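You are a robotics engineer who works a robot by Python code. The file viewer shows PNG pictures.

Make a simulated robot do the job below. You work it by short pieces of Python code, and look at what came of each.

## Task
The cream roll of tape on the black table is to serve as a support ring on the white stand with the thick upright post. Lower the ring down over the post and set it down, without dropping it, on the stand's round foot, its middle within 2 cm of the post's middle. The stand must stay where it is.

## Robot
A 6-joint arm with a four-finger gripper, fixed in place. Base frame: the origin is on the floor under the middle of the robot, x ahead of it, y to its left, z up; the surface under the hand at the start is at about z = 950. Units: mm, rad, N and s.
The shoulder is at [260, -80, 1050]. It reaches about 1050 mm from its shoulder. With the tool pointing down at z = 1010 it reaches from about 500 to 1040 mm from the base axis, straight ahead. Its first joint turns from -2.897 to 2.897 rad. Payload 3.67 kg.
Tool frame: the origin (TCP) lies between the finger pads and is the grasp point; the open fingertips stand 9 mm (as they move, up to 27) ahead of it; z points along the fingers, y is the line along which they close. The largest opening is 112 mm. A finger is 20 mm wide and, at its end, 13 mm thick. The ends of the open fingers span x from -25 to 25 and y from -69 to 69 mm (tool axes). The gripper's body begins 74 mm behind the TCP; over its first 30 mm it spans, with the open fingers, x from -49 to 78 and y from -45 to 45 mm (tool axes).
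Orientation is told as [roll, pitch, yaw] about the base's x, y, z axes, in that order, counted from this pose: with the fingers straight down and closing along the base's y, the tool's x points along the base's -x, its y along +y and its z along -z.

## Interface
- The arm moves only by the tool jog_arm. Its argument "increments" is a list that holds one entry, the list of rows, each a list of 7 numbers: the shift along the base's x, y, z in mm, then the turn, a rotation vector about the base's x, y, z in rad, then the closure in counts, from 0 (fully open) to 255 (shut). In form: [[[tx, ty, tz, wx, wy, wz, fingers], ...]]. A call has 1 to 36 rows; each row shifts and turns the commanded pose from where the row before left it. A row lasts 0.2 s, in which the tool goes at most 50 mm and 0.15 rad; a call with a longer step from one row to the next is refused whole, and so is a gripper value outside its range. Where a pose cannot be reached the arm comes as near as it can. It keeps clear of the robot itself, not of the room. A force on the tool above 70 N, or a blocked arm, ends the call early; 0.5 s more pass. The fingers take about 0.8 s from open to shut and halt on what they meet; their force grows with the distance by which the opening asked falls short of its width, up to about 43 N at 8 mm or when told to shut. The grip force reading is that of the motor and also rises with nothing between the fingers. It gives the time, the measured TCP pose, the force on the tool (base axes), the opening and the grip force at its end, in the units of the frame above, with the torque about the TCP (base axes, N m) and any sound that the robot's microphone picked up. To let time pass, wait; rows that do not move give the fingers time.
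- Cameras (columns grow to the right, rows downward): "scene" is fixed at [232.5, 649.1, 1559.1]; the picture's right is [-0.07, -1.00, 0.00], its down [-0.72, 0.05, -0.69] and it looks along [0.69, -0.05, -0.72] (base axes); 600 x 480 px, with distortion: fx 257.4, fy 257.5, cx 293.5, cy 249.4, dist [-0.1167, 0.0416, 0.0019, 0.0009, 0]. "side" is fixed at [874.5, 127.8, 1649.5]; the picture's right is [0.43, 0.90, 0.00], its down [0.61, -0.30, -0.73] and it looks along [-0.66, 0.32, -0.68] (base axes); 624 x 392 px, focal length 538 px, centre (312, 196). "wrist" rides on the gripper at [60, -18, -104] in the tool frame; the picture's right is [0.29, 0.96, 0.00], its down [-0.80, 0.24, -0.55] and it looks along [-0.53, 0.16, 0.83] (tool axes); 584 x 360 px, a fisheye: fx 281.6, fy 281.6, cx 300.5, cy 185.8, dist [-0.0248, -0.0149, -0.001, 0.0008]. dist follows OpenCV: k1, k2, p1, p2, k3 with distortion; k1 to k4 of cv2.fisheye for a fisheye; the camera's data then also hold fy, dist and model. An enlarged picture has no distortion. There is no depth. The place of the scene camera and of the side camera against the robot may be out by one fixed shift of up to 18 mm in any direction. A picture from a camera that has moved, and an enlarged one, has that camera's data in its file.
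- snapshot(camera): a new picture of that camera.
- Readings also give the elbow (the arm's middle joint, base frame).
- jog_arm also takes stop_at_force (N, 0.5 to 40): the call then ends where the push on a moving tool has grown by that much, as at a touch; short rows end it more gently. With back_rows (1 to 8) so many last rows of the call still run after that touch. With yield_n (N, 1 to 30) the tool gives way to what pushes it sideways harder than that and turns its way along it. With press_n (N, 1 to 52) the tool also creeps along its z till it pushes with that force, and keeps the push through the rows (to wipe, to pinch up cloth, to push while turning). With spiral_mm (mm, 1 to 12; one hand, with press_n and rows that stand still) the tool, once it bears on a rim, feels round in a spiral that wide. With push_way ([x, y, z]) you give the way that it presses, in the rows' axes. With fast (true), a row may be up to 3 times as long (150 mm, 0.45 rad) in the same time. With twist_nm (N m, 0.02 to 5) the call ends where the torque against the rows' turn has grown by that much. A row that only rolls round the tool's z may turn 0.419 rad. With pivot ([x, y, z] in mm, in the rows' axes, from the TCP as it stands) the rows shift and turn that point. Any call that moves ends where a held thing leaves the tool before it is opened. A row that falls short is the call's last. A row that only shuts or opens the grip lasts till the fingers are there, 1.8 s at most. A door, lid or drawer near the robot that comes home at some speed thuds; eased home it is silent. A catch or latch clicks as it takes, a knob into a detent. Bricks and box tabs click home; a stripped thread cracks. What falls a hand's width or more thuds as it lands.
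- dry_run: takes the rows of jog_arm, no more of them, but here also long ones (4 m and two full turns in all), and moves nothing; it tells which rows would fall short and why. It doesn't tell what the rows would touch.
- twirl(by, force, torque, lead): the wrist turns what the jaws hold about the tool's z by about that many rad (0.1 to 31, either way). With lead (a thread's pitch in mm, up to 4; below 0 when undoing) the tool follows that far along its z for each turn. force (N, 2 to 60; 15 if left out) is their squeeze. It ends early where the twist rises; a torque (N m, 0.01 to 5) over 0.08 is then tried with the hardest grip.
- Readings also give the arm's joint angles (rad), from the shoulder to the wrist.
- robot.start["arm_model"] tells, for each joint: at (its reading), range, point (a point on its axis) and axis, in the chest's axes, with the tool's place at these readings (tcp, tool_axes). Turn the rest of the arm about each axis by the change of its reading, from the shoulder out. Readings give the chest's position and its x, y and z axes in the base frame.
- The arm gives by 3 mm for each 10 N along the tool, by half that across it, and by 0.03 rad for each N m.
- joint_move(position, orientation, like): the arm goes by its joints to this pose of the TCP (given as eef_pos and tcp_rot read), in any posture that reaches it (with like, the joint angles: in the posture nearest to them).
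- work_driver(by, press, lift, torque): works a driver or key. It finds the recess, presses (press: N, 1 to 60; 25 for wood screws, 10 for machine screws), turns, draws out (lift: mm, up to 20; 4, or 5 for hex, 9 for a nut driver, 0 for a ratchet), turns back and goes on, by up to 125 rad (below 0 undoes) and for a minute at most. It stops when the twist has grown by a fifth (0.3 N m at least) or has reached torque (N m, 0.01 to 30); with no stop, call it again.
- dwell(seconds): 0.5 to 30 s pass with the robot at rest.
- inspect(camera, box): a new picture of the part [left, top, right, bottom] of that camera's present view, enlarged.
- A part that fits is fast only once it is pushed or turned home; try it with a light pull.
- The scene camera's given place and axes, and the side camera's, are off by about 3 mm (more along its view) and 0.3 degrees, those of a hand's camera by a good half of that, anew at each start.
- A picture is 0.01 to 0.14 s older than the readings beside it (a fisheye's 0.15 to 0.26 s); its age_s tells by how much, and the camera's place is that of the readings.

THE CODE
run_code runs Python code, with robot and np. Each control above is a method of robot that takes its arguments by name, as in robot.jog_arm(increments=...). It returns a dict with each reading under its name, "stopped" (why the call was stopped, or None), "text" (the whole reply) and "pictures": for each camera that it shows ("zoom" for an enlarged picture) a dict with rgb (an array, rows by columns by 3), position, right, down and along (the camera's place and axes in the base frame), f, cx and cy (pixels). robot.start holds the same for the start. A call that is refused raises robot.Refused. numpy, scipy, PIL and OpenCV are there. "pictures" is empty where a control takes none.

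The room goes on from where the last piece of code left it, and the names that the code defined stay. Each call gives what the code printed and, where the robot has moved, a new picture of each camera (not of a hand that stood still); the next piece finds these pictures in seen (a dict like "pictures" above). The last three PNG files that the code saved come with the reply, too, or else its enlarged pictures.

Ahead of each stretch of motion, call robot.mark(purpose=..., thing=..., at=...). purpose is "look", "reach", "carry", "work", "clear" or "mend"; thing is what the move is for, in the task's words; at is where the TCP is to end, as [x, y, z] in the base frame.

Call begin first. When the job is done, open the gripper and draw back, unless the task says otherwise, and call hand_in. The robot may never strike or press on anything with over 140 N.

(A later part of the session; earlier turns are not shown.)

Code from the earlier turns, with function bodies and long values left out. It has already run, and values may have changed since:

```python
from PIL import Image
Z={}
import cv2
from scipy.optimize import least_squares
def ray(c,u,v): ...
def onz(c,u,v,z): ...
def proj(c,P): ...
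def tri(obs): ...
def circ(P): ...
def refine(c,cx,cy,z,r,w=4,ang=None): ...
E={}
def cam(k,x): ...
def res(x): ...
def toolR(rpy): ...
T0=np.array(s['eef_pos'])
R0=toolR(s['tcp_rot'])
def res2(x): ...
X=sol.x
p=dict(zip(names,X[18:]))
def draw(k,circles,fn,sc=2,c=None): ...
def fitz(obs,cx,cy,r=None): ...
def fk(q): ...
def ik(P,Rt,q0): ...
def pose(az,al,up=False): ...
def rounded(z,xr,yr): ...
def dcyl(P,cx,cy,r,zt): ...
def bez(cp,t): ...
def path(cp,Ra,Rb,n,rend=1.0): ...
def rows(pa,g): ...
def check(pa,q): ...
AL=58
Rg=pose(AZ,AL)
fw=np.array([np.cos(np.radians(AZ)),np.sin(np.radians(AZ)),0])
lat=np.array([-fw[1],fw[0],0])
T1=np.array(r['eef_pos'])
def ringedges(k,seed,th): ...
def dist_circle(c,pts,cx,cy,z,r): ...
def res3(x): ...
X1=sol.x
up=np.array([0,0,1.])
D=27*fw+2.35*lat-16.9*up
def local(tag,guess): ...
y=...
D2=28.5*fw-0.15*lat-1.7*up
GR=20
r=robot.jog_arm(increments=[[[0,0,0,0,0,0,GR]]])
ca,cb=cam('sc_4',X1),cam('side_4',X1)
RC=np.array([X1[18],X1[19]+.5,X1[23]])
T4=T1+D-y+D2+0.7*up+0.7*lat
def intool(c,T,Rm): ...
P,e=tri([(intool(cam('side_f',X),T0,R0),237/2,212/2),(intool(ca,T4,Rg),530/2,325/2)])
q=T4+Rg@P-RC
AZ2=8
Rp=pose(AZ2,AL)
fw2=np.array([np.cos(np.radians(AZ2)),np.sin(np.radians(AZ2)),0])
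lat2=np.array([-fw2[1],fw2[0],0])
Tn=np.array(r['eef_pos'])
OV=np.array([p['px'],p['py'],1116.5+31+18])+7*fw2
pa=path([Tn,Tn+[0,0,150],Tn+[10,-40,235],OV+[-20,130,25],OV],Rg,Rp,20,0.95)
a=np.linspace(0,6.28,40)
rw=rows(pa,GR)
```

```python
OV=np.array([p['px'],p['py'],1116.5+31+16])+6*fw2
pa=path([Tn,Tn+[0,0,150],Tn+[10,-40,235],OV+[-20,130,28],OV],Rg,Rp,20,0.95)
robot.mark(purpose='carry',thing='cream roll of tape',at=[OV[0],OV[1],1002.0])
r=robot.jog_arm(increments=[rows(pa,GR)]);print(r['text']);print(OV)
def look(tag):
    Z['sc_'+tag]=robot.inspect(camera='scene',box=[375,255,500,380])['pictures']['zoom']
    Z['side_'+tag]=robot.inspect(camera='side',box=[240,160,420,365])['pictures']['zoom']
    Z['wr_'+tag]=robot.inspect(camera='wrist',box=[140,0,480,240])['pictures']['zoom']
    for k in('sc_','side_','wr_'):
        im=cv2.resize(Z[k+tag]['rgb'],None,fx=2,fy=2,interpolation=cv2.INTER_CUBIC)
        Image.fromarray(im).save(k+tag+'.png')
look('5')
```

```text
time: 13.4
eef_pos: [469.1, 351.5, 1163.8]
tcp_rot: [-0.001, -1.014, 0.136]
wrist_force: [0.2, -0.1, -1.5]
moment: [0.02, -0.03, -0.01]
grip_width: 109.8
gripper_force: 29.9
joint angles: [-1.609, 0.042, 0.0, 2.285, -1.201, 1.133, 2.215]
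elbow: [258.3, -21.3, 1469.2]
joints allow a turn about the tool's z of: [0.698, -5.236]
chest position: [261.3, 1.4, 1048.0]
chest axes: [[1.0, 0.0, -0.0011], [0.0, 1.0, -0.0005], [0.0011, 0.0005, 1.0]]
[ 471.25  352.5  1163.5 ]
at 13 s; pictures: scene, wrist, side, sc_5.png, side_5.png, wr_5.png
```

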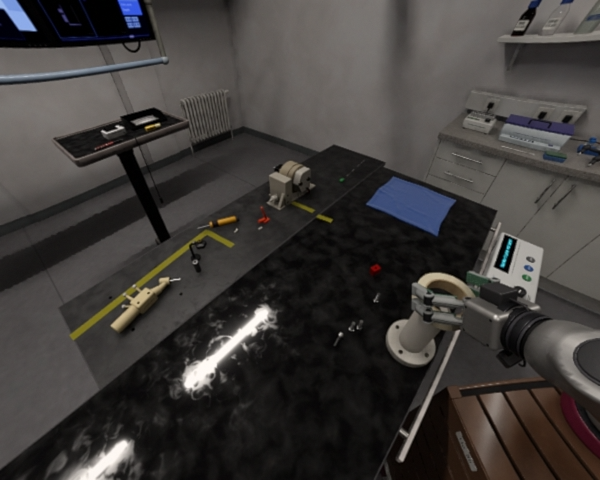

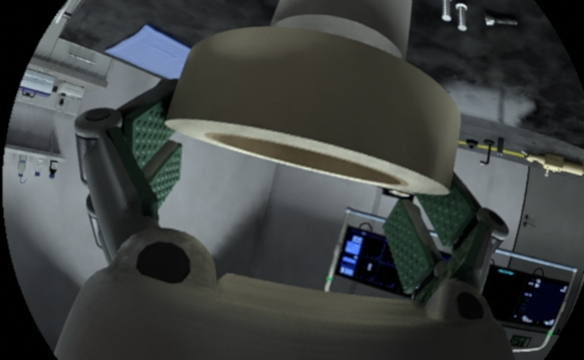

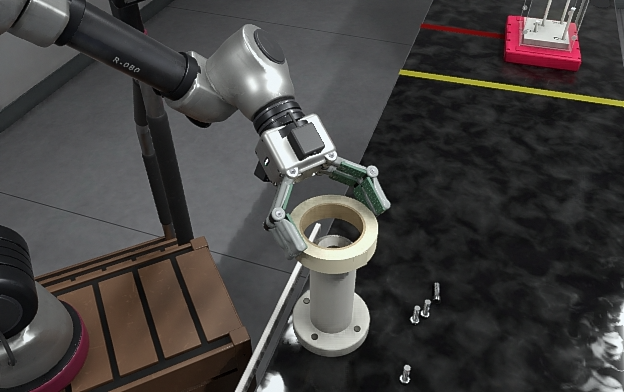

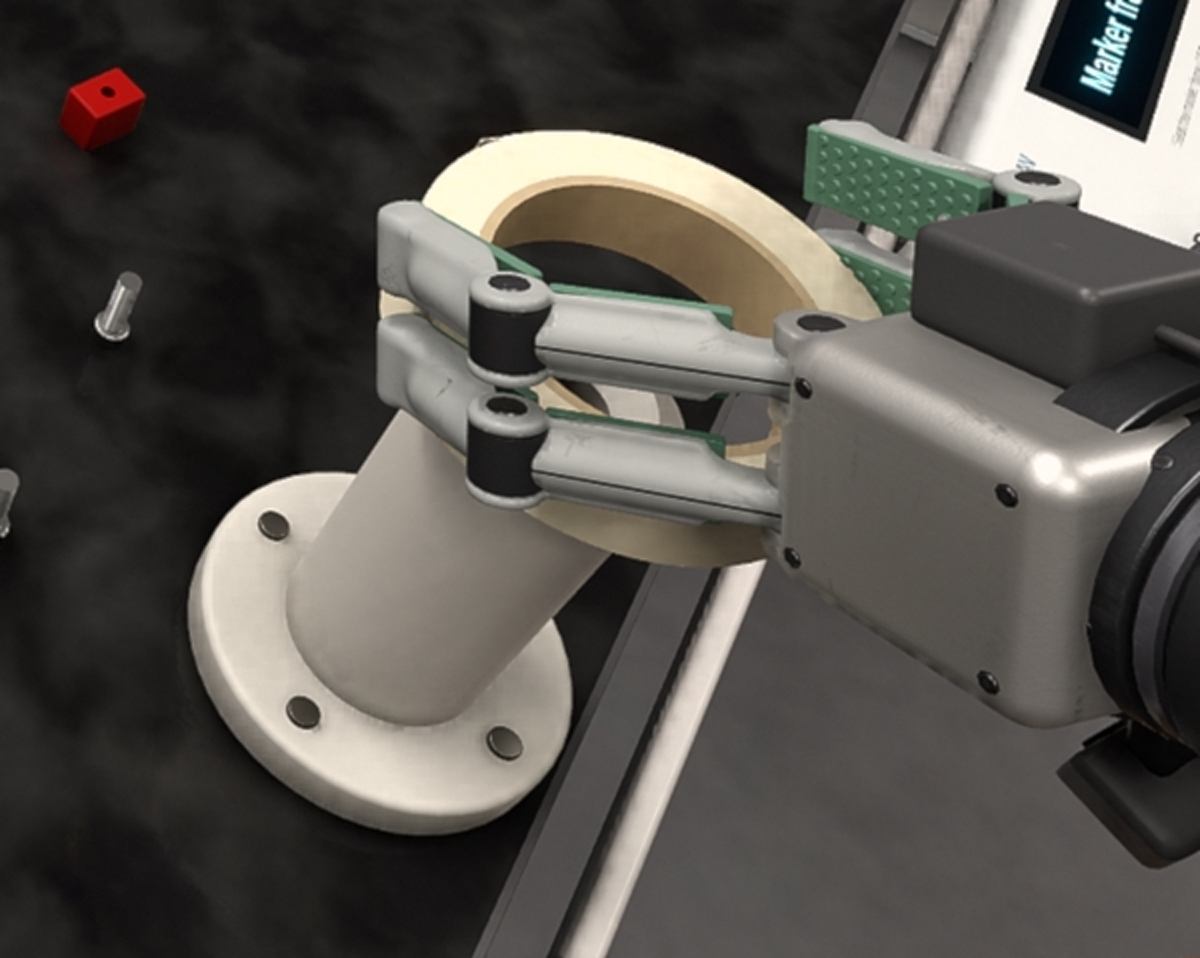

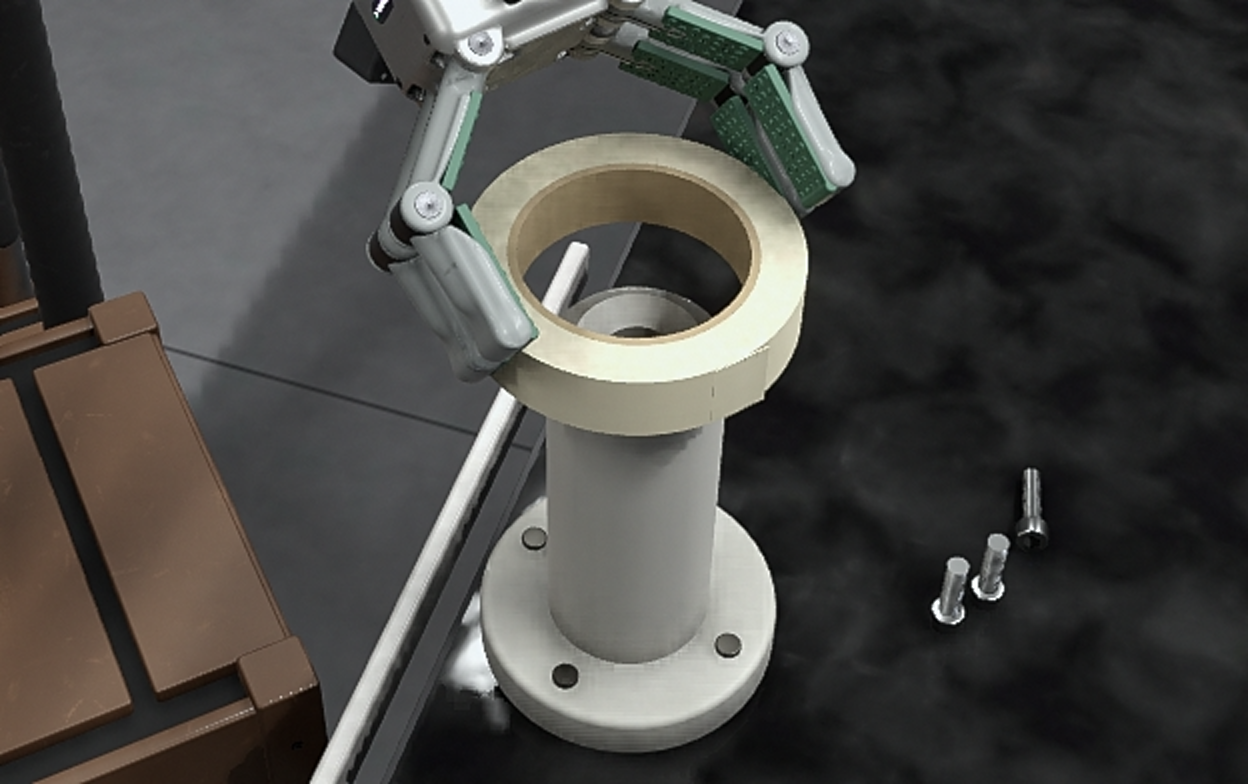

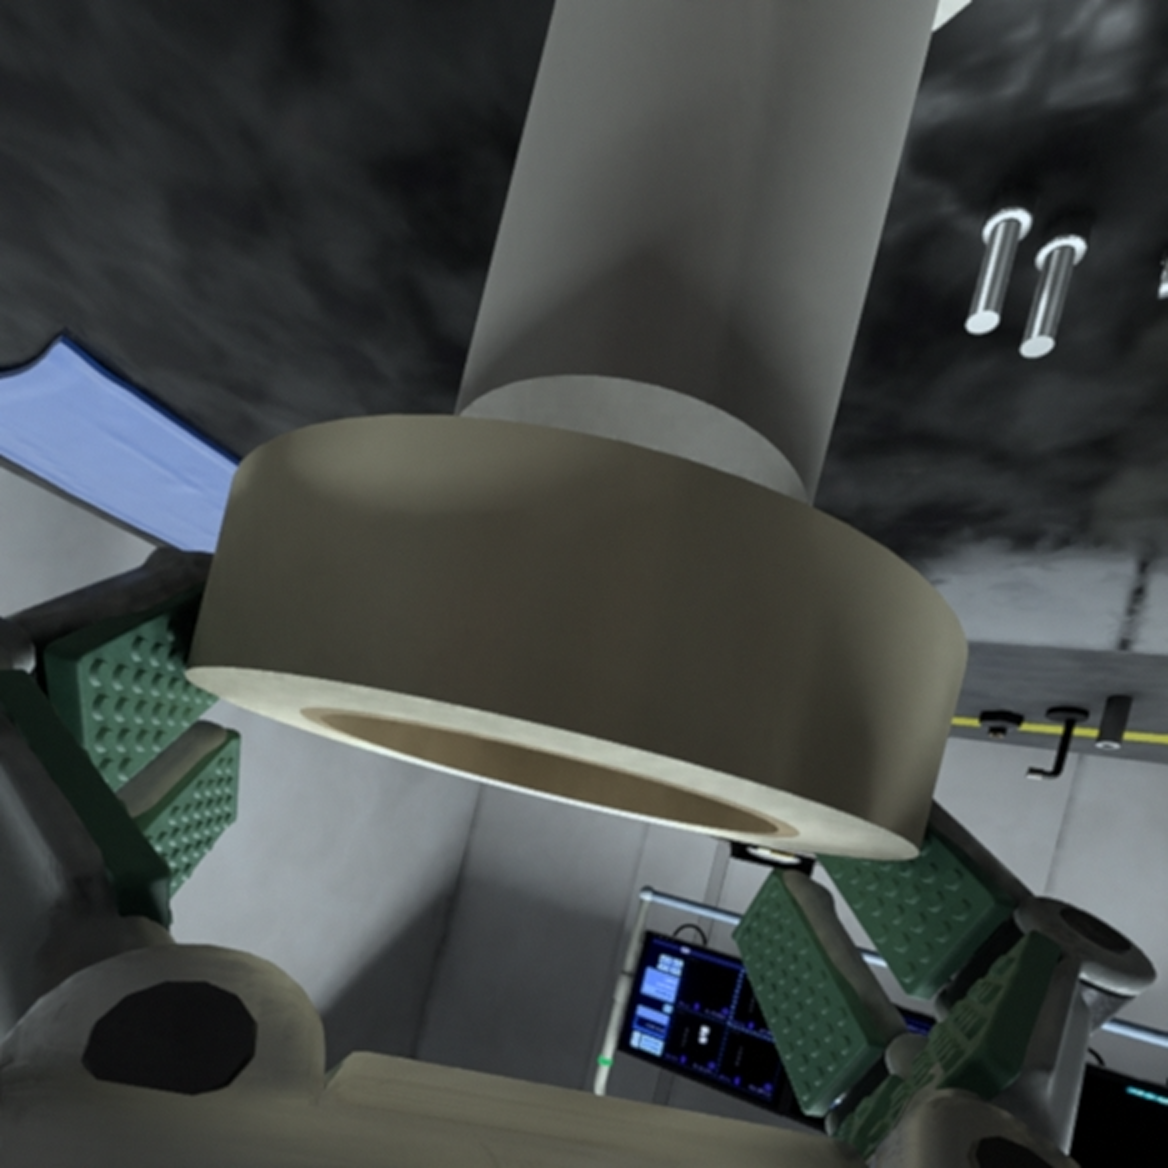

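```python
def P2(l):return np.array(l,float)/2-.25
obs=[('side_5',55.8,P2([(635,133),(807,260),(635,382),(520,162),(730,153),(560,368)])),
     ('side_5',37.67,P2([(635,169),(751,255),(635,338),(518,250)])),
     ('sc_5',55.8,P2([(562,130),(700,158),(800,220),(450,167)])),('sc_5',37.67,P2([(590,185),(720,220)]))]
q=least_squares(lambda y:np.concatenate([dist_circle(cam(k,X),pts,*y,rr) for k,rr,pts in obs]),[463,351,1158]);y5=q.x;print(y5,np.std(q.fun))
obs=[('side_5',55.8,refine(cam('side_5',X),*y5,55.8,w=2)),('side_5',37.67,refine(cam('side_5',X),*y5,37.67,w=1.5)),
     ('sc_5',55.8,refine(cam('sc_5',X),*y5,55.8,w=2.5,ang=np.radians(np.linspace(-75,45,80))))]
q=least_squares(lambda y:np.concatenate([dist_circle(cam(k,X),pts,*y,rr) for k,rr,pts in obs]),y5,loss='soft_l1',f_scale=.3);y5=q.x
d=np.array([p['px'],p['py'],0])-y5;print('fixed cams: ring',y5,'post-ring fw,lat',d@fw2,d@lat2,np.std(q.fun))
c=Z['wr_5']
def fitc(c,pts,rr,y0):
    q=least_squares(lambda y:dist_circle(c,pts,*y,rr),y0);return q.x
def fit2(c,pts,rr,y0,a0,a1):
    y=fitc(c,pts,rr,y0)
    for w in(2.5,2):
        e=refine(c,*y,rr,w=w,ang=np.radians(np.linspace(a0,a1,90)));y=least_squares(lambda y:dist_circle(c,e,*y,rr),y,loss='soft_l1',f_scale=.3).x
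    return y
def bysil(c,a,b,rr):
    A=[np.mean([np.arctan2(*ray(c,*u)[1::-1]) for u in P2(l)]) for l in(a,b)];m=np.mean(A);dd=rr/np.sin(abs(A[1]-A[0])/2)
    return c['position']+dd*np.array([np.cos(m),np.sin(m),0])
a=bysil(c,[(230,490),(192,660)],[(964,670),(926,835)],55.8);b=bysil(c,[(461,400),(485,295)],[(819,490),(866,290)],30.9)
print('wrist sil',a,b,(b-a)@fw2,(b-a)@lat2)
a=fit2(c,P2([(187,674),(400,686),(600,730),(800,794),(921,851),(550,797)]),55.8,y5,80,310);b=fit2(c,P2([(465,407),(520,381),(585,375),(690,397),(770,445),(806,493)]),30.9,[465,352,1110],130,260)
print('wrist circ',a,b,(b-a)@fw2,(b-a)@lat2)
```

```text
[ 463.22  349.81 1159.36] 0.5733705305909915
fixed cams: ring [ 463.25  349.84 1159.2 ] post-ring fw,lat 2.2989942181917358 1.5208250865754578 0.4168224373309944
wrist sil [ 461.06  350.73 1167.9 ] [ 463.44  352.31 1167.9 ] 2.5707373781390497 1.226732424189599
wrist circ [ 460.06  349.56 1159.08] [ 463.3   352.02 1109.52] 3.5506577448253838 1.987088627463759
at 13 s; pictures: none, as the robot has not moved
```

```python
cor=1.3*fw2+1.5*lat2
pa=path([np.zeros(3),cor-5*up,cor-15*up,cor-85*up],Rp,Rp,9)
r=robot.jog_arm(increments=[rows(pa,GR)],stop_at_force=4);print(r['text'])
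look('6')
```

```text
time: 17.4
eef_pos: [470.6, 353.9, 1075.7]
tcp_rot: [-0.001, -1.014, 0.136]
wrist_force: [-0.9, 0.5, -1.5]
moment: [0.0, 0.01, 0.02]
grip_width: 109.8
gripper_force: 29.6
joint angles: [-1.585, 0.171, 0.0, 2.395, -1.337, 1.047, 2.468]
elbow: [259.0, 35.5, 1461.8]
joints allow a turn about the tool's z of: [0.524, -5.411]
chest position: [261.3, 1.6, 1047.9]
chest axes: [[1.0, 0.0, -0.0011], [0.0, 1.0, -0.0007], [0.0011, 0.0007, 1.0]]
at 17 s; pictures: scene, wrist, side, sc_6.png, side_6.png, wr_6.png
```

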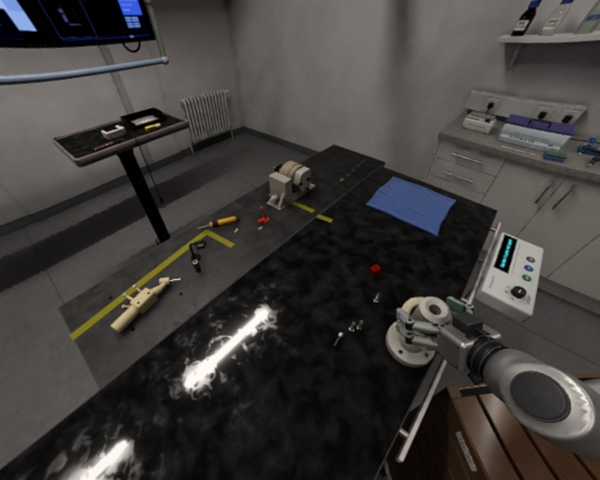

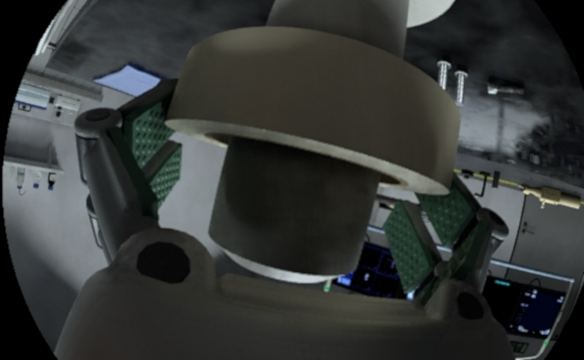

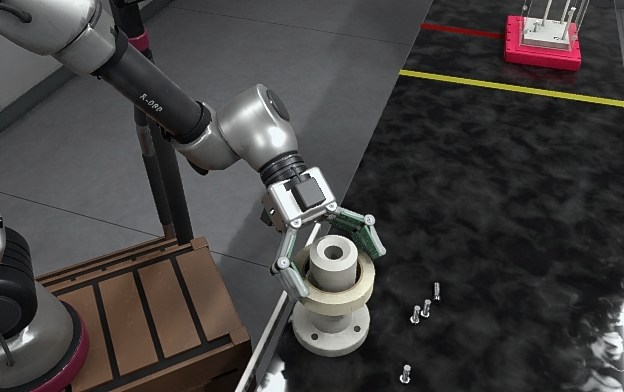

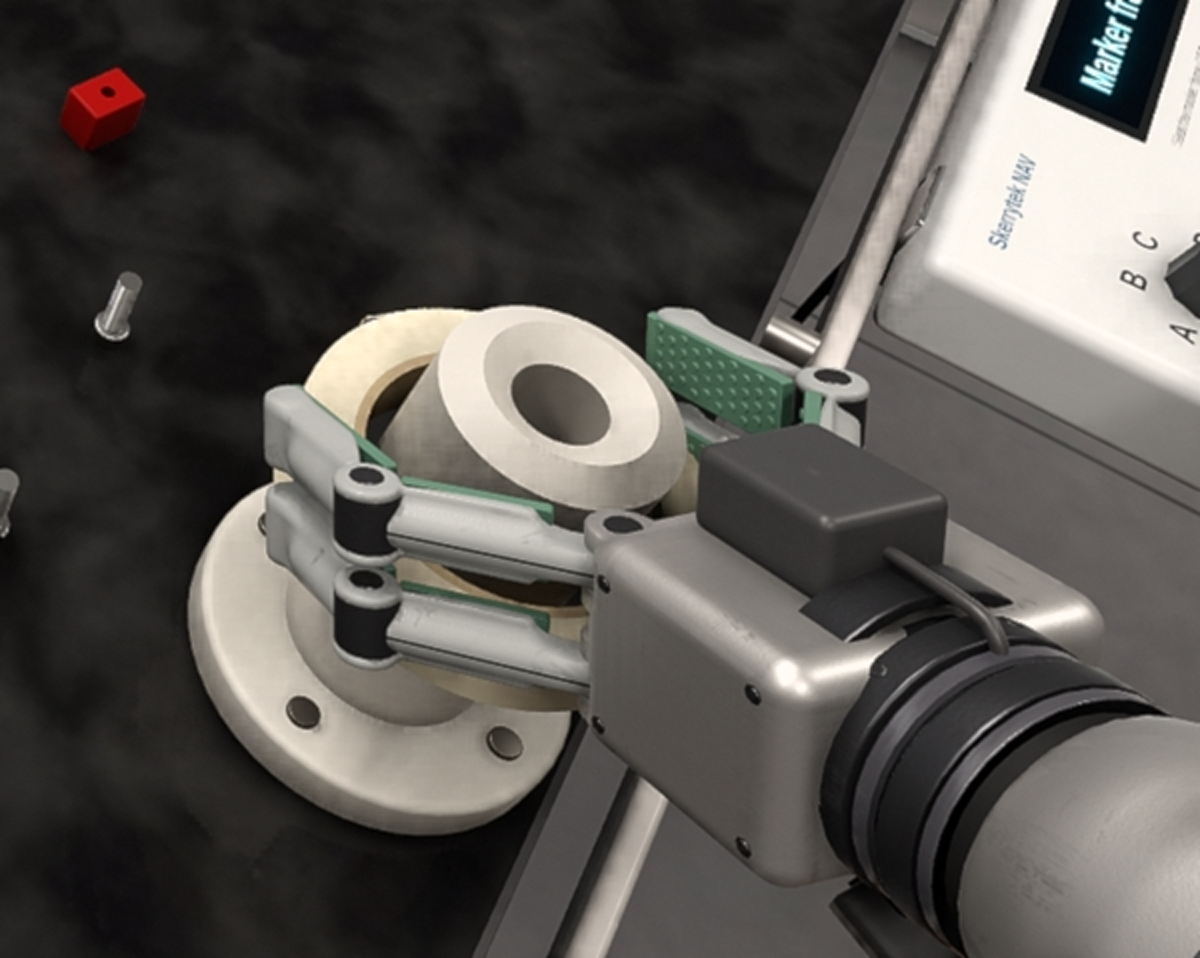

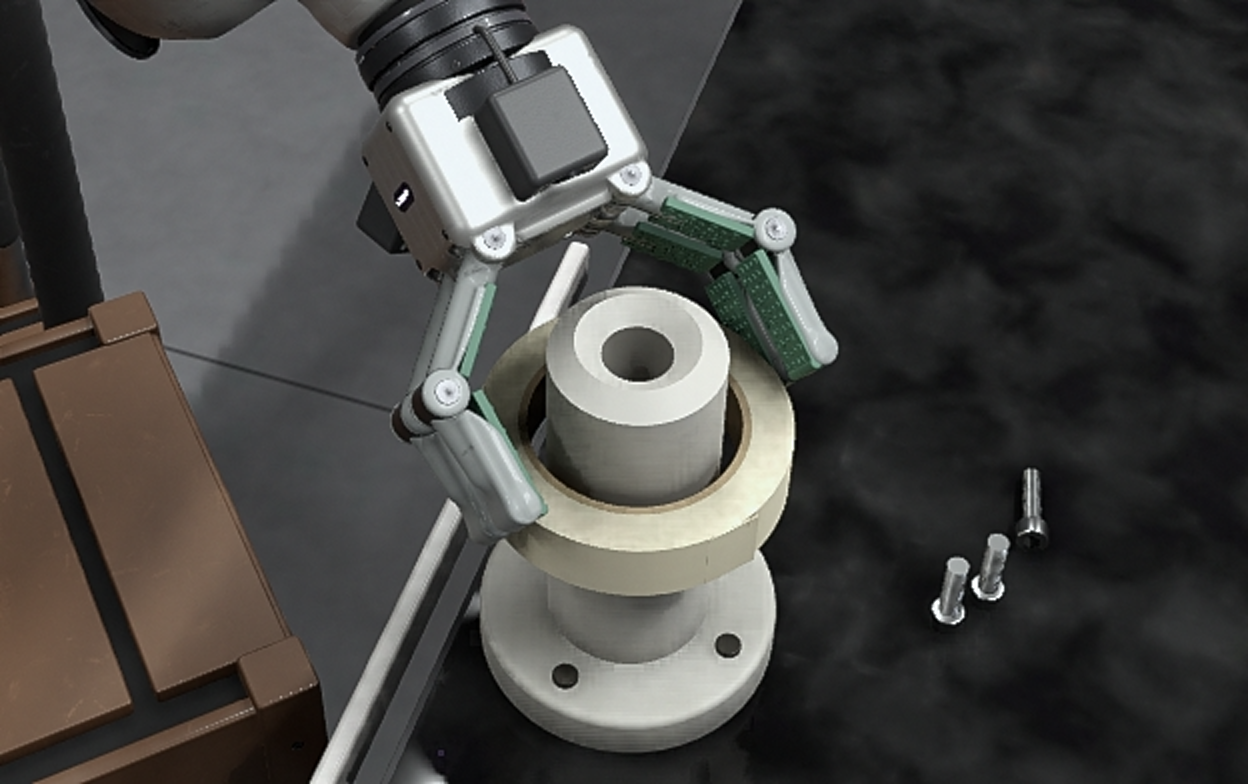

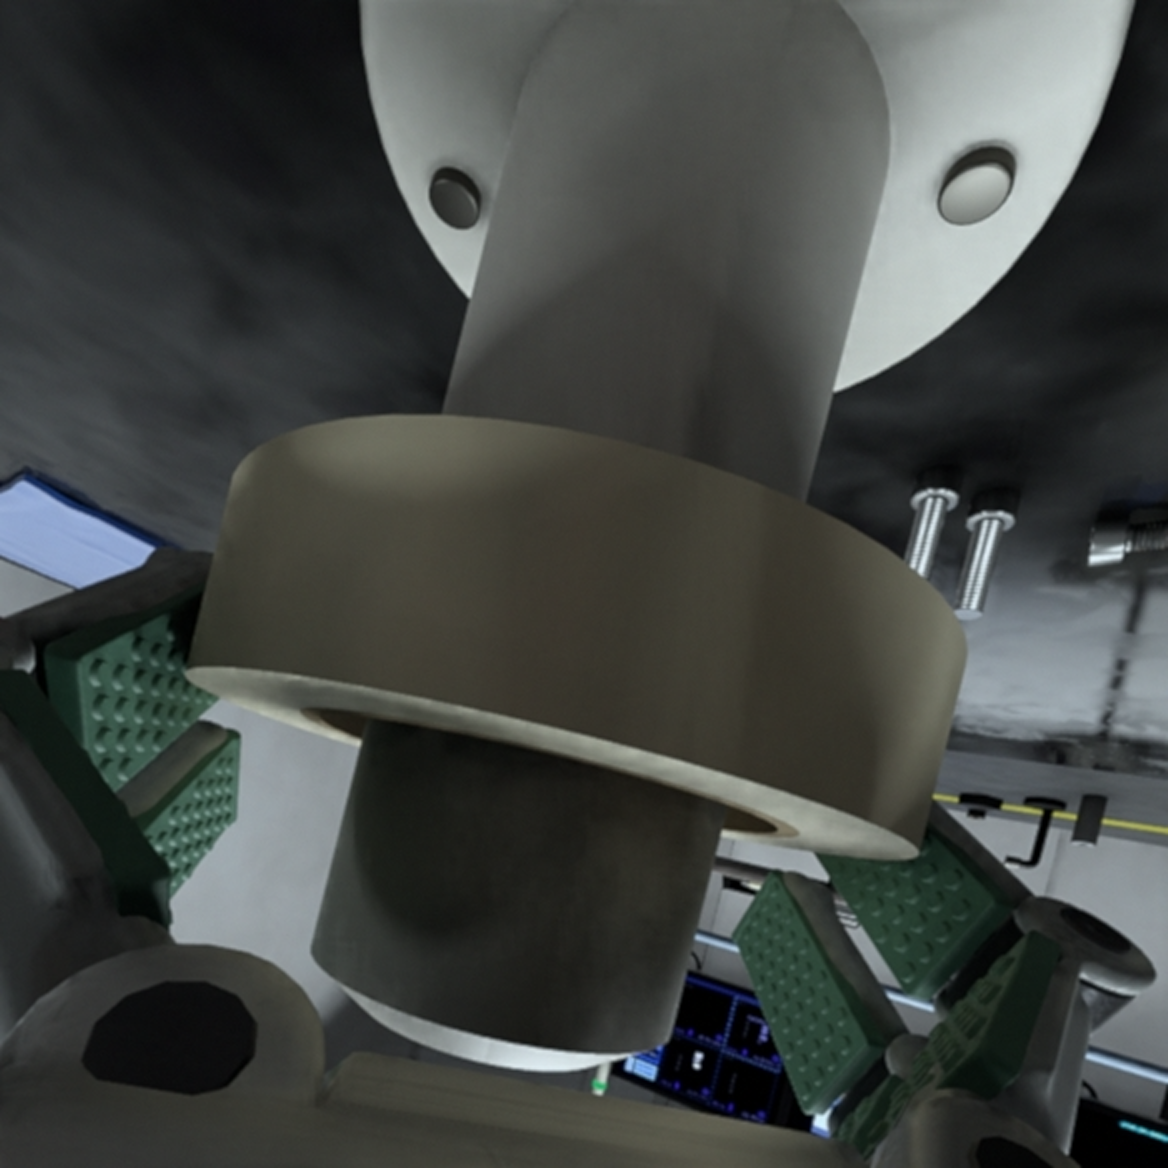

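```python
c=Z['wr_6']
a=bysil(c,[(230,490),(192,660)],[(964,670),(926,835)],55.8);b=bysil(c,[(446,400),(313,940)],[(810,490),(672,1025)],30.9)
print('wrist sil',(b-a)@fw2,(b-a)@lat2)
a=fit2(c,P2([(187,674),(400,686),(600,730),(800,794),(921,851),(550,797)]),55.8,y5-85*up,110,270)
ab=fit2(c,P2([(250,452),(400,414),(600,435),(800,499),(930,590)]),55.8,y5-110*up,140,250)
b=fit2(c,P2([(314,955),(400,1012),(500,1043),(600,1053),(660,1044)]),30.9,[465,352,1110],130,260)
print('ring top',a,'ring bottom',ab,'post',b,(b-a)@fw2,(b-a)@lat2)
# bolt heads on the foot
for z in(970,972,974):
    Q=onz(c,*P2([(452,199),(976,193)]).T,z);print(z,np.hypot(*(Q[:,:2]-b[:2]).T))
obs=[('side_6',55.8,P2([(635,551),(795,430),(540,522),(750,510)])),('sc_6',55.8,P2([(430,308),(330,347)]))]
q=least_squares(lambda y:np.concatenate([dist_circle(cam(k,X),pts,*y,rr) for k,rr,pts in obs]),[463,351,1072]);y6=q.x
obs=[('side_6',55.8,refine(cam('side_6',X),*y6,55.8,w=2,ang=np.radians(np.linspace(-60,80,80)))),('sc_6',55.8,refine(cam('sc_6',X),*y6,55.8,w=2.5,ang=np.radians(np.linspace(-5,55,50))))]
y6=least_squares(lambda y:np.concatenate([dist_circle(cam(k,X),pts,*y,rr) for k,rr,pts in obs]),y6,loss='soft_l1',f_scale=.3).x
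d=np.array([p['px'],p['py'],0])-y6;print(y6,d@fw2,d@lat2)
```

```text
wrist sil 1.3616214192359035 -0.6076170586123264
ring top [ 460.59  350.93 1071.53] ring bottom [ 460.74  351.51 1046.85] post [ 462.02  350.97 1107.08] 1.418603727478614 -0.15660846026176223
970 [44.52 43.72]
972 [43.26 43.54]
974 [42.1  43.45]
[ 463.85  352.46 1073.53] 1.331960994431102 -0.9916329948821722
at 17 s; pictures: none, as the robot has not moved
```

```python
dz=[4,8,10,10,10,10,8,5,3,2]+[1.5,1.5]+[1]*9
rw=[[*map(float,(-0.3*lat2 if i<2 else np.zeros(3))-d*up),0,0,0,GR] for i,d in enumerate(dz)]
r=robot.jog_arm(increments=[rw],stop_at_force=3);print(r['text'])
look('7')
```

```text
time: 22.6
eef_pos: [471.2, 353.4, 999.5]
tcp_rot: [0.0, -1.012, 0.139]
wrist_force: [0.2, 0.2, -0.5]
moment: [0.03, -0.03, -0.02]
grip_width: 109.8
gripper_force: 29.2
joint angles: [-1.557, 0.318, 0.0, 2.463, -1.491, 1.0, 2.712]
elbow: [263.2, 89.9, 1440.7]
joints allow a turn about the tool's z of: [0.175, -5.585]
chest position: [261.3, 1.7, 1047.9]
chest axes: [[1.0, 0.0, -0.0011], [0.0, 1.0, -0.0007], [0.0011, 0.0007, 1.0]]
stopped in row 19: the force on the tool changed by as much as was asked; the commanded pose now lies on the row's line, as far along as the tool got
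at 23 s; pictures: scene, wrist, side, sc_7.png, side_7.png, wr_7.png
```

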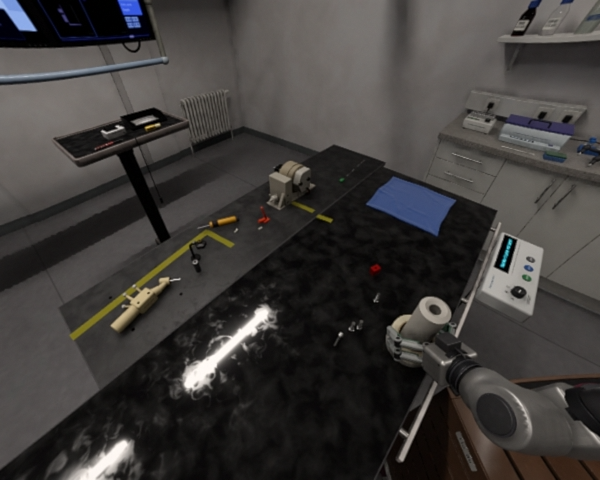

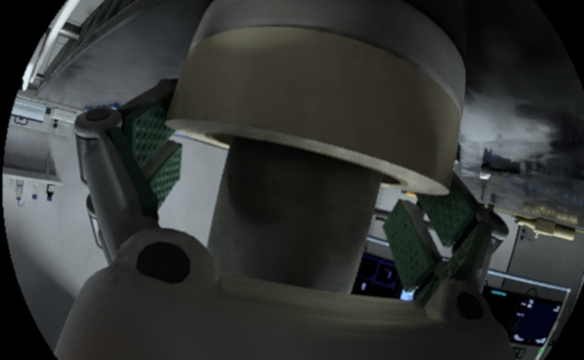

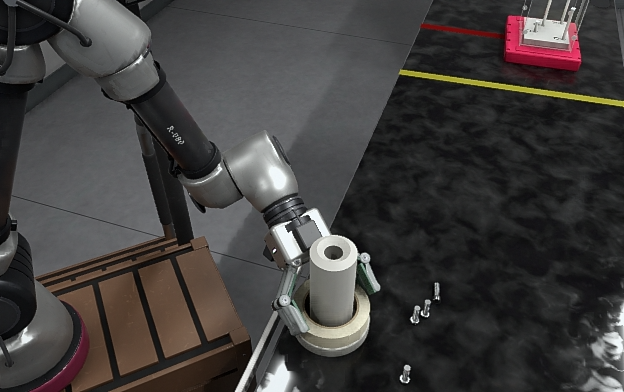

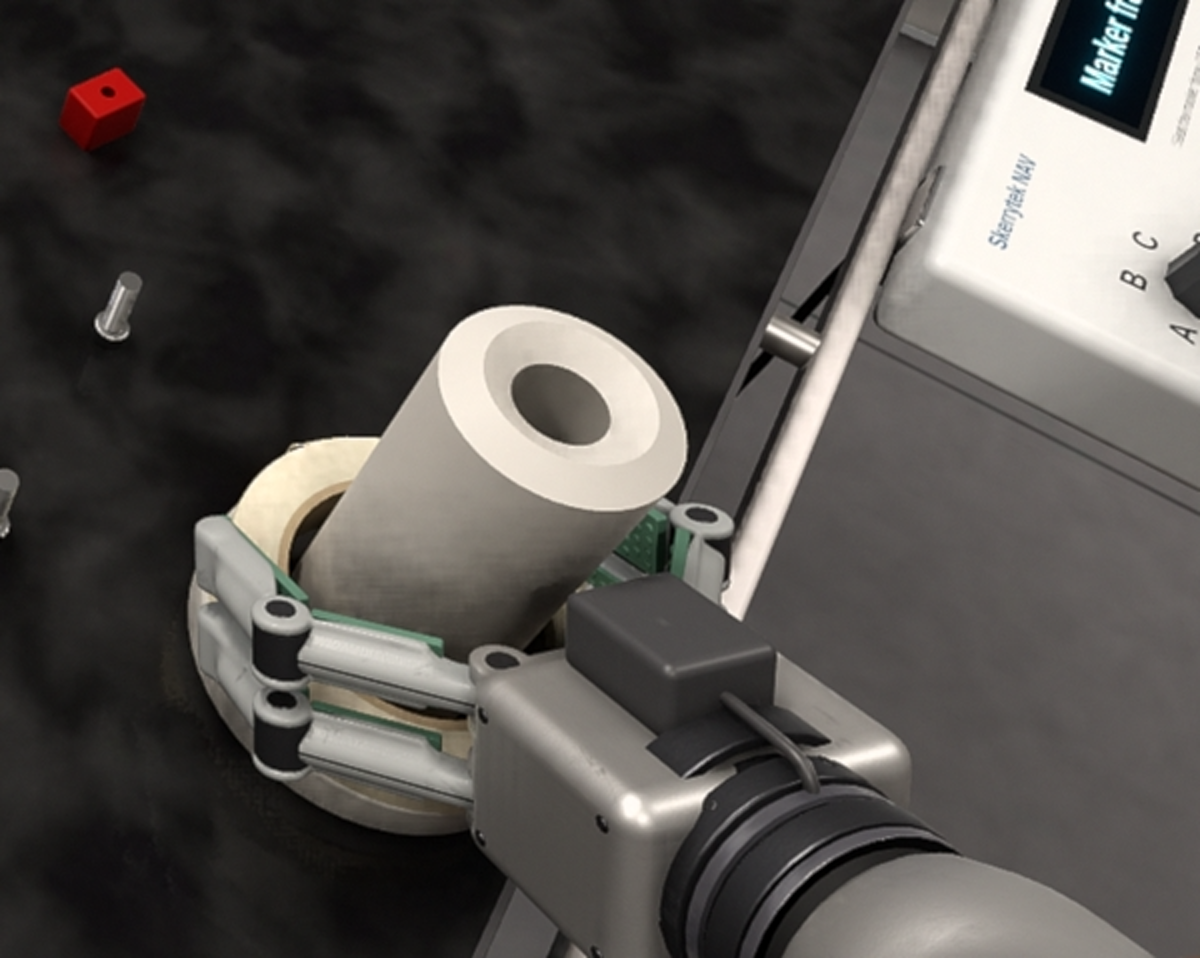

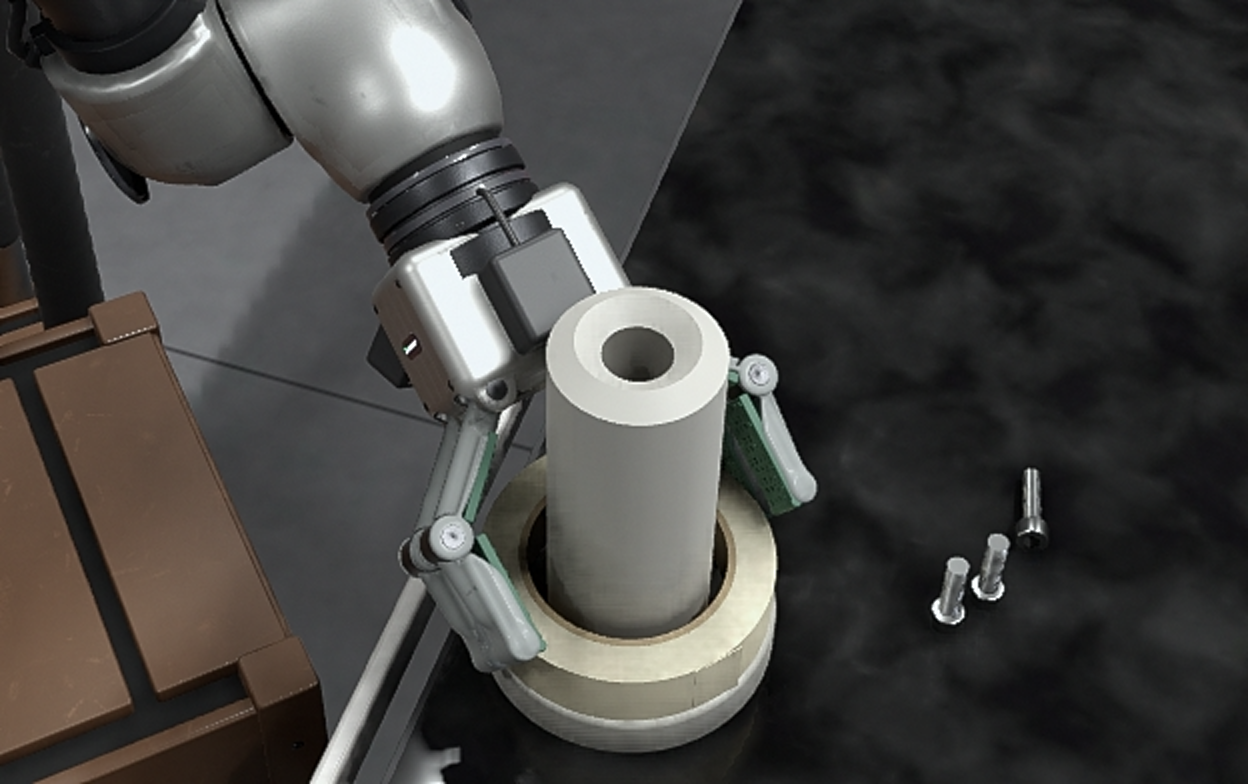

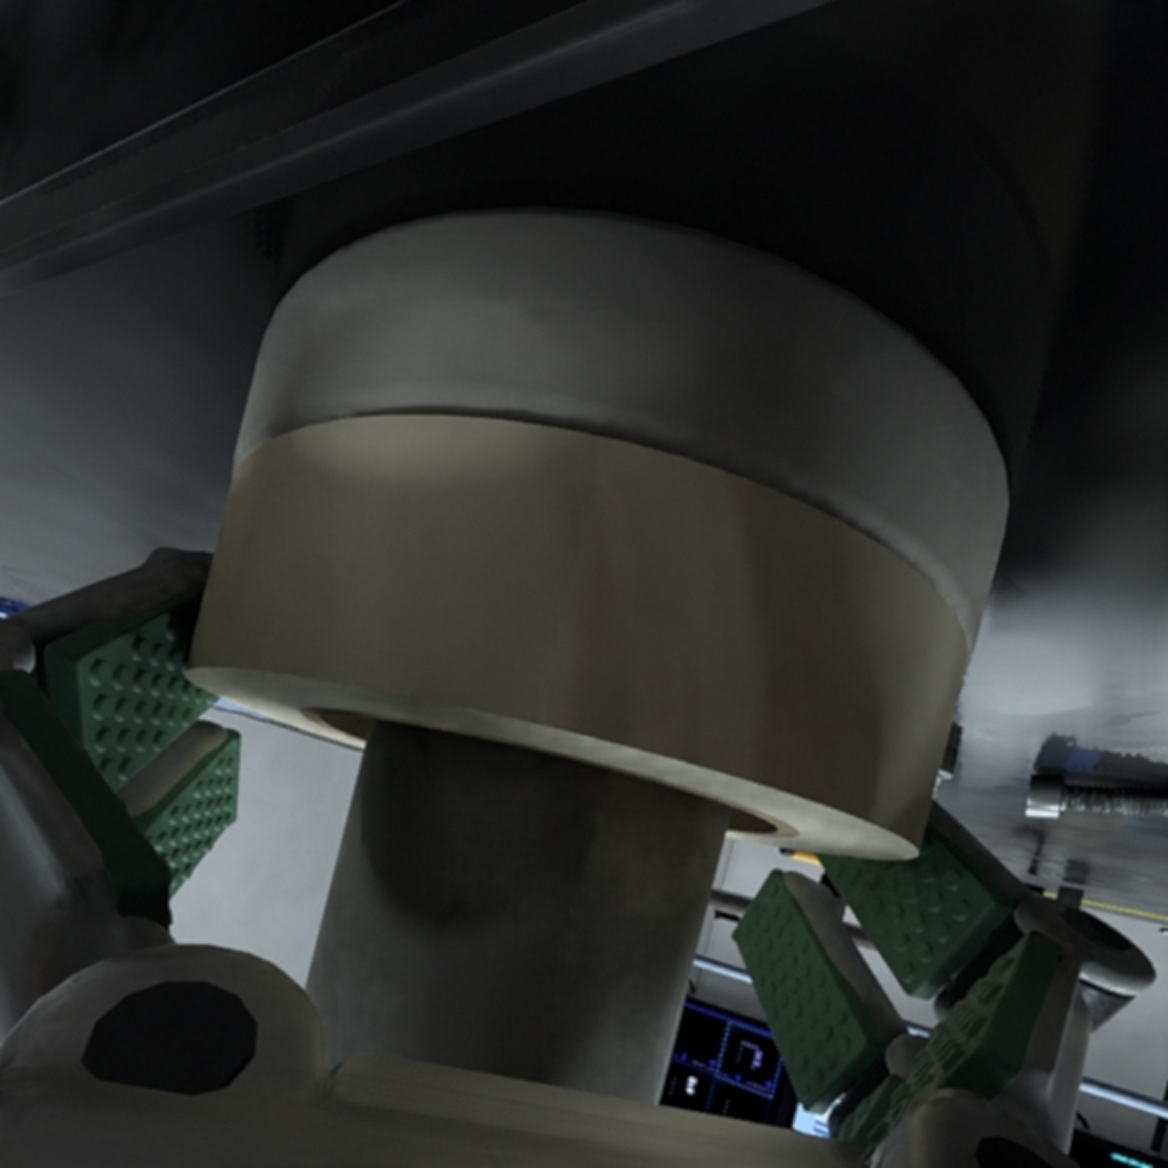

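```python
Tn=np.array(r['eef_pos']);END=Tn-65*fw2+90*up
pa=path([Tn,Tn-45*fw2,Tn-62*fw2+5*up,END],Rp,Rp,12)
rw=[[0,0,0,0,0,0,0]]+rows(pa,0)
d=robot.dry_run(increments=[rw])['text'];print(d)
if 'every row' in d:
    robot.mark(purpose='clear',thing='cream roll of tape',at=END.tolist())
    r=robot.jog_arm(increments=[rw]);print(r['text'])
    look('8')
```

```text
every row is in reach
time: 25.8
eef_pos: [406.0, 344.5, 1090.7]
tcp_rot: [-0.001, -1.01, 0.138]
wrist_force: [0.4, 0.1, -0.6]
moment: [0.01, -0.02, -0.04]
grip_width: 111.6
gripper_force: 0.0
joint angles: [-1.772, 0.134, 0.0, 2.391, -1.178, 1.157, 2.461]
elbow: [240.1, 15.2, 1463.5]
joints allow a turn about the tool's z of: [0.524, -5.411]
chest position: [261.3, 1.5, 1048.0]
chest axes: [[1.0, 0.0, -0.001], [0.0, 1.0, -0.0005], [0.001, 0.0005, 1.0]]
at 26 s; pictures: scene, wrist, side, sc_8.png, side_8.png, wr_8.png
```

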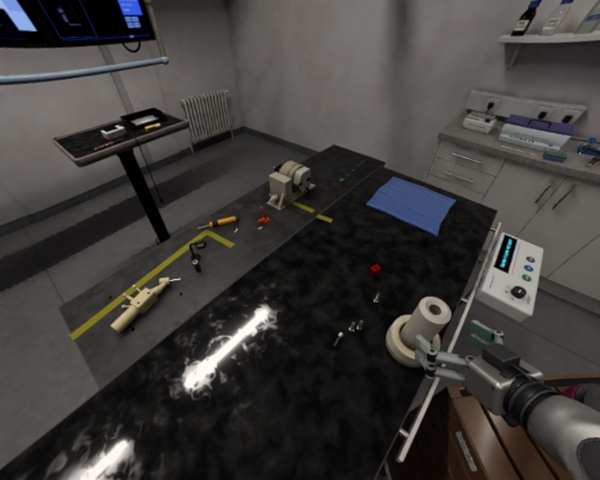

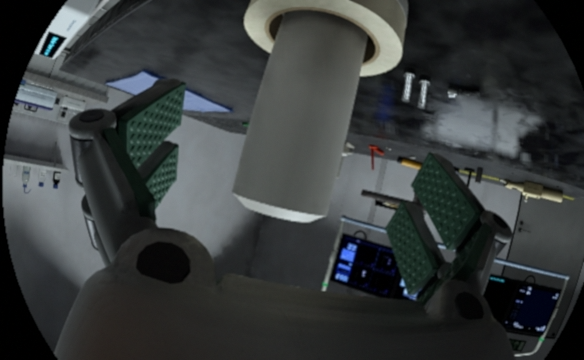

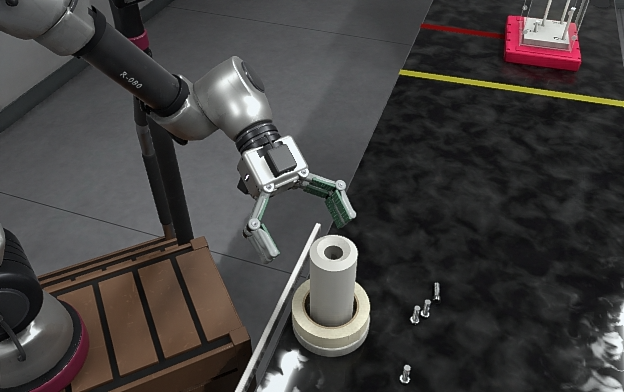

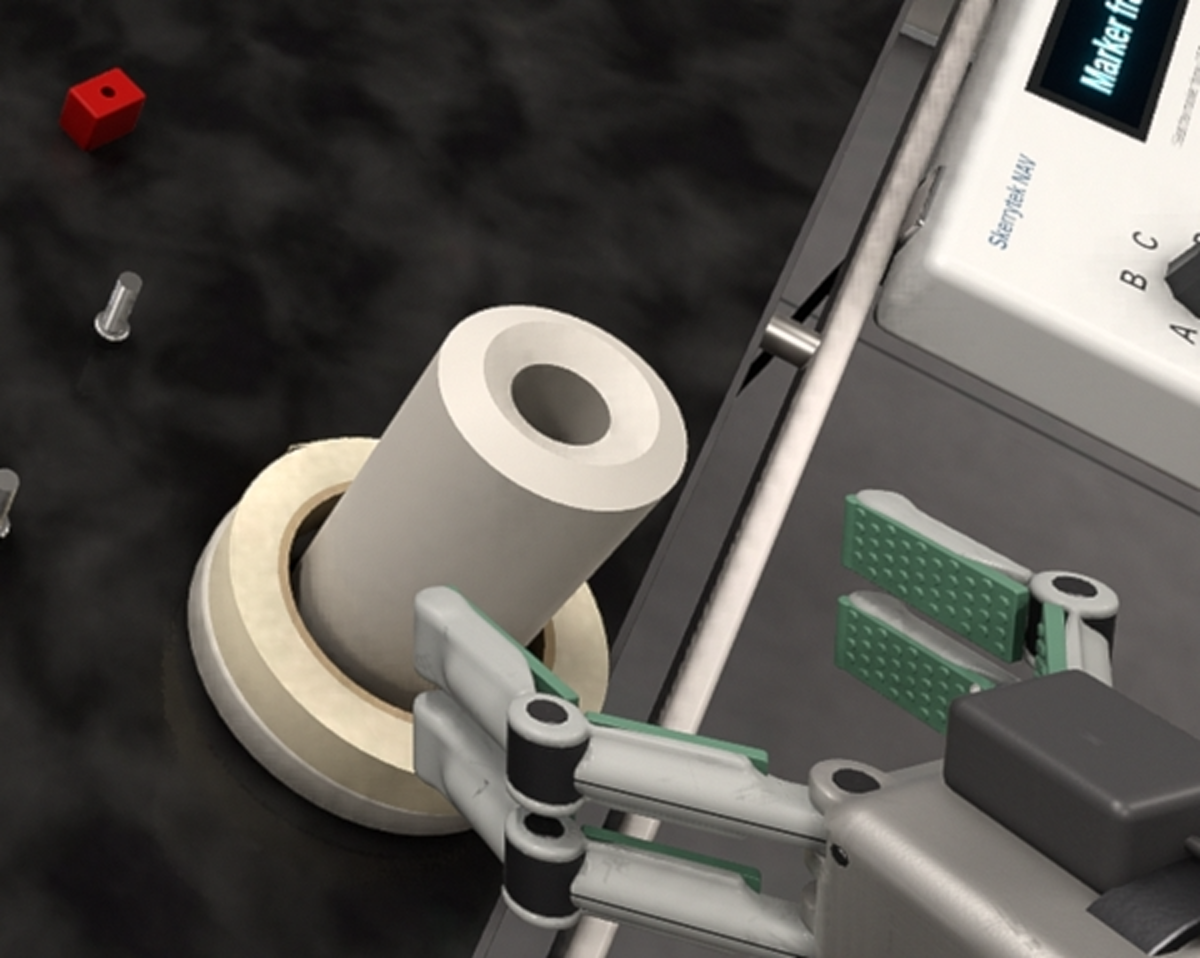

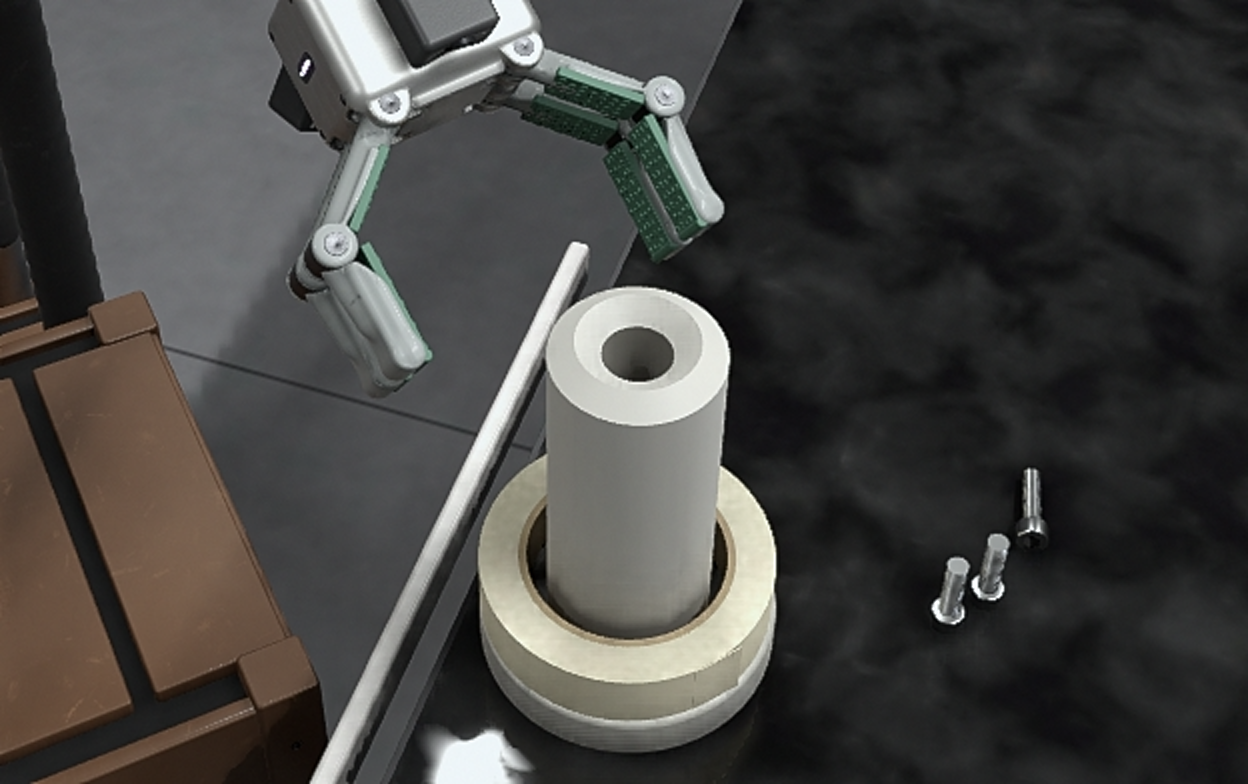

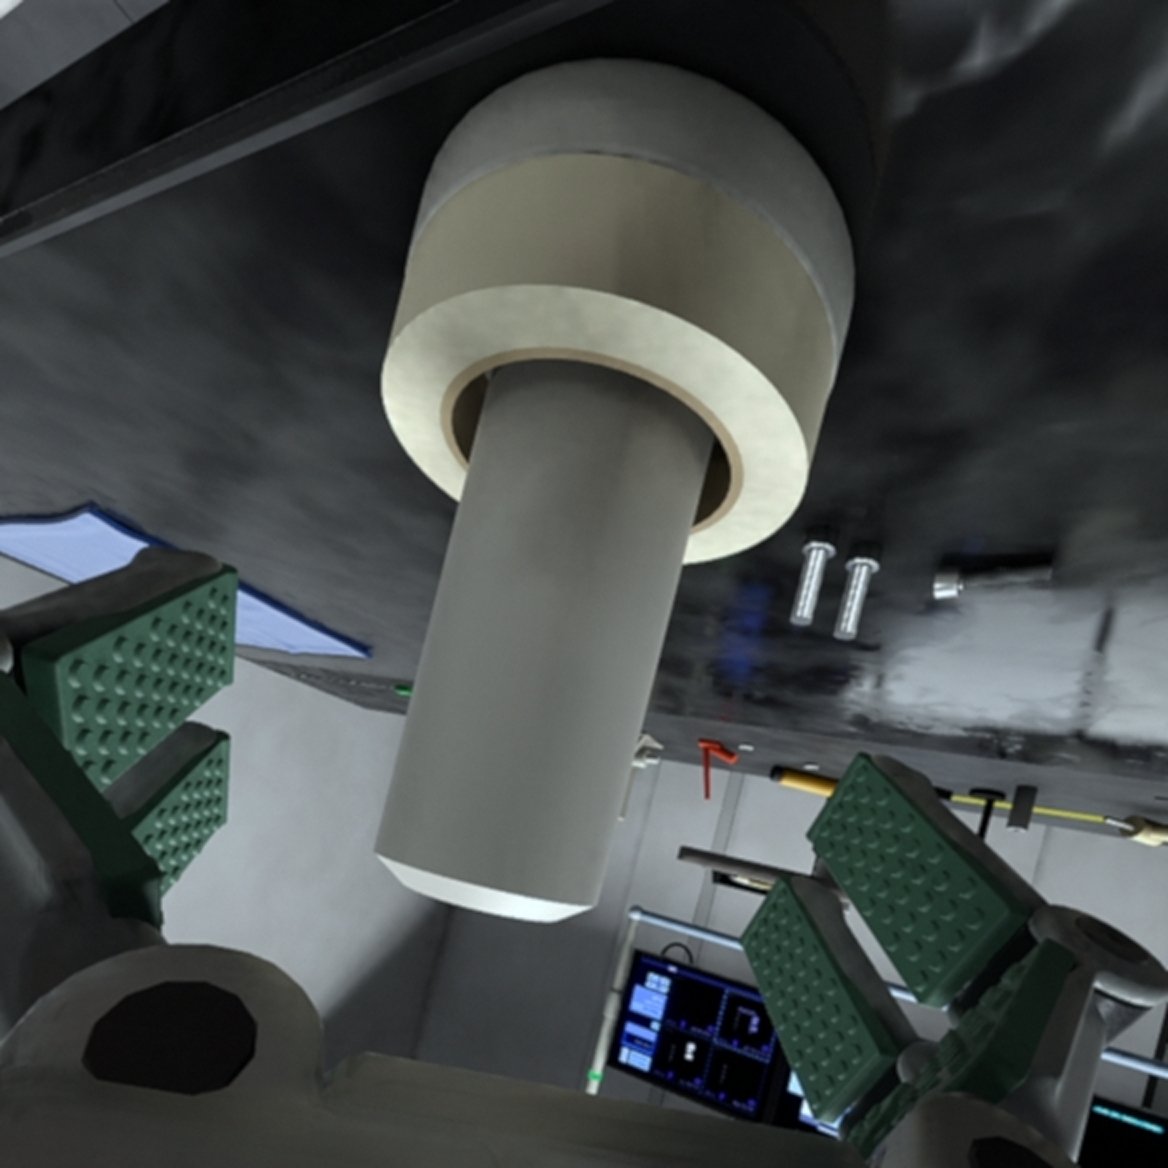

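```python
y8=np.array([464.,352,997])
for w in(3,2):
    obs=[('side_8',refine(cam('side_8',X),*y8,55.8,w=w,ang=np.radians(np.linspace(-150,90,100)))),('sc_8',refine(cam('sc_8',X),*y8,55.8,w=w,ang=np.radians(np.linspace(0,130,60))))]
    y8=least_squares(lambda y:np.concatenate([dist_circle(cam(k,X),pts,*y,55.8) for k,pts in obs]),y8,loss='soft_l1',f_scale=.3).x
c=cam('side_8',X);e=refine(c,p['px'],p['py'],p['zt'],p['ptop'],w=3);pc=np.array(circ(onz(c,*e.T,p['zt'])))
print('ring',y8,'post',pc,'offset',np.hypot(*(y8[:2]-pc[:2])),'stand moved',np.hypot(pc[0]-p['px'],pc[1]-p['py']))
```

```text
ring [463.95 351.18 996.14] post [465.11 351.57  31.05   0.38] offset 1.2251032697767301 stand moved 0.2260410697597653
at 26 s; pictures: none, as the robot has not moved
```

Request:
hand_in()

```text
Handed in.
```

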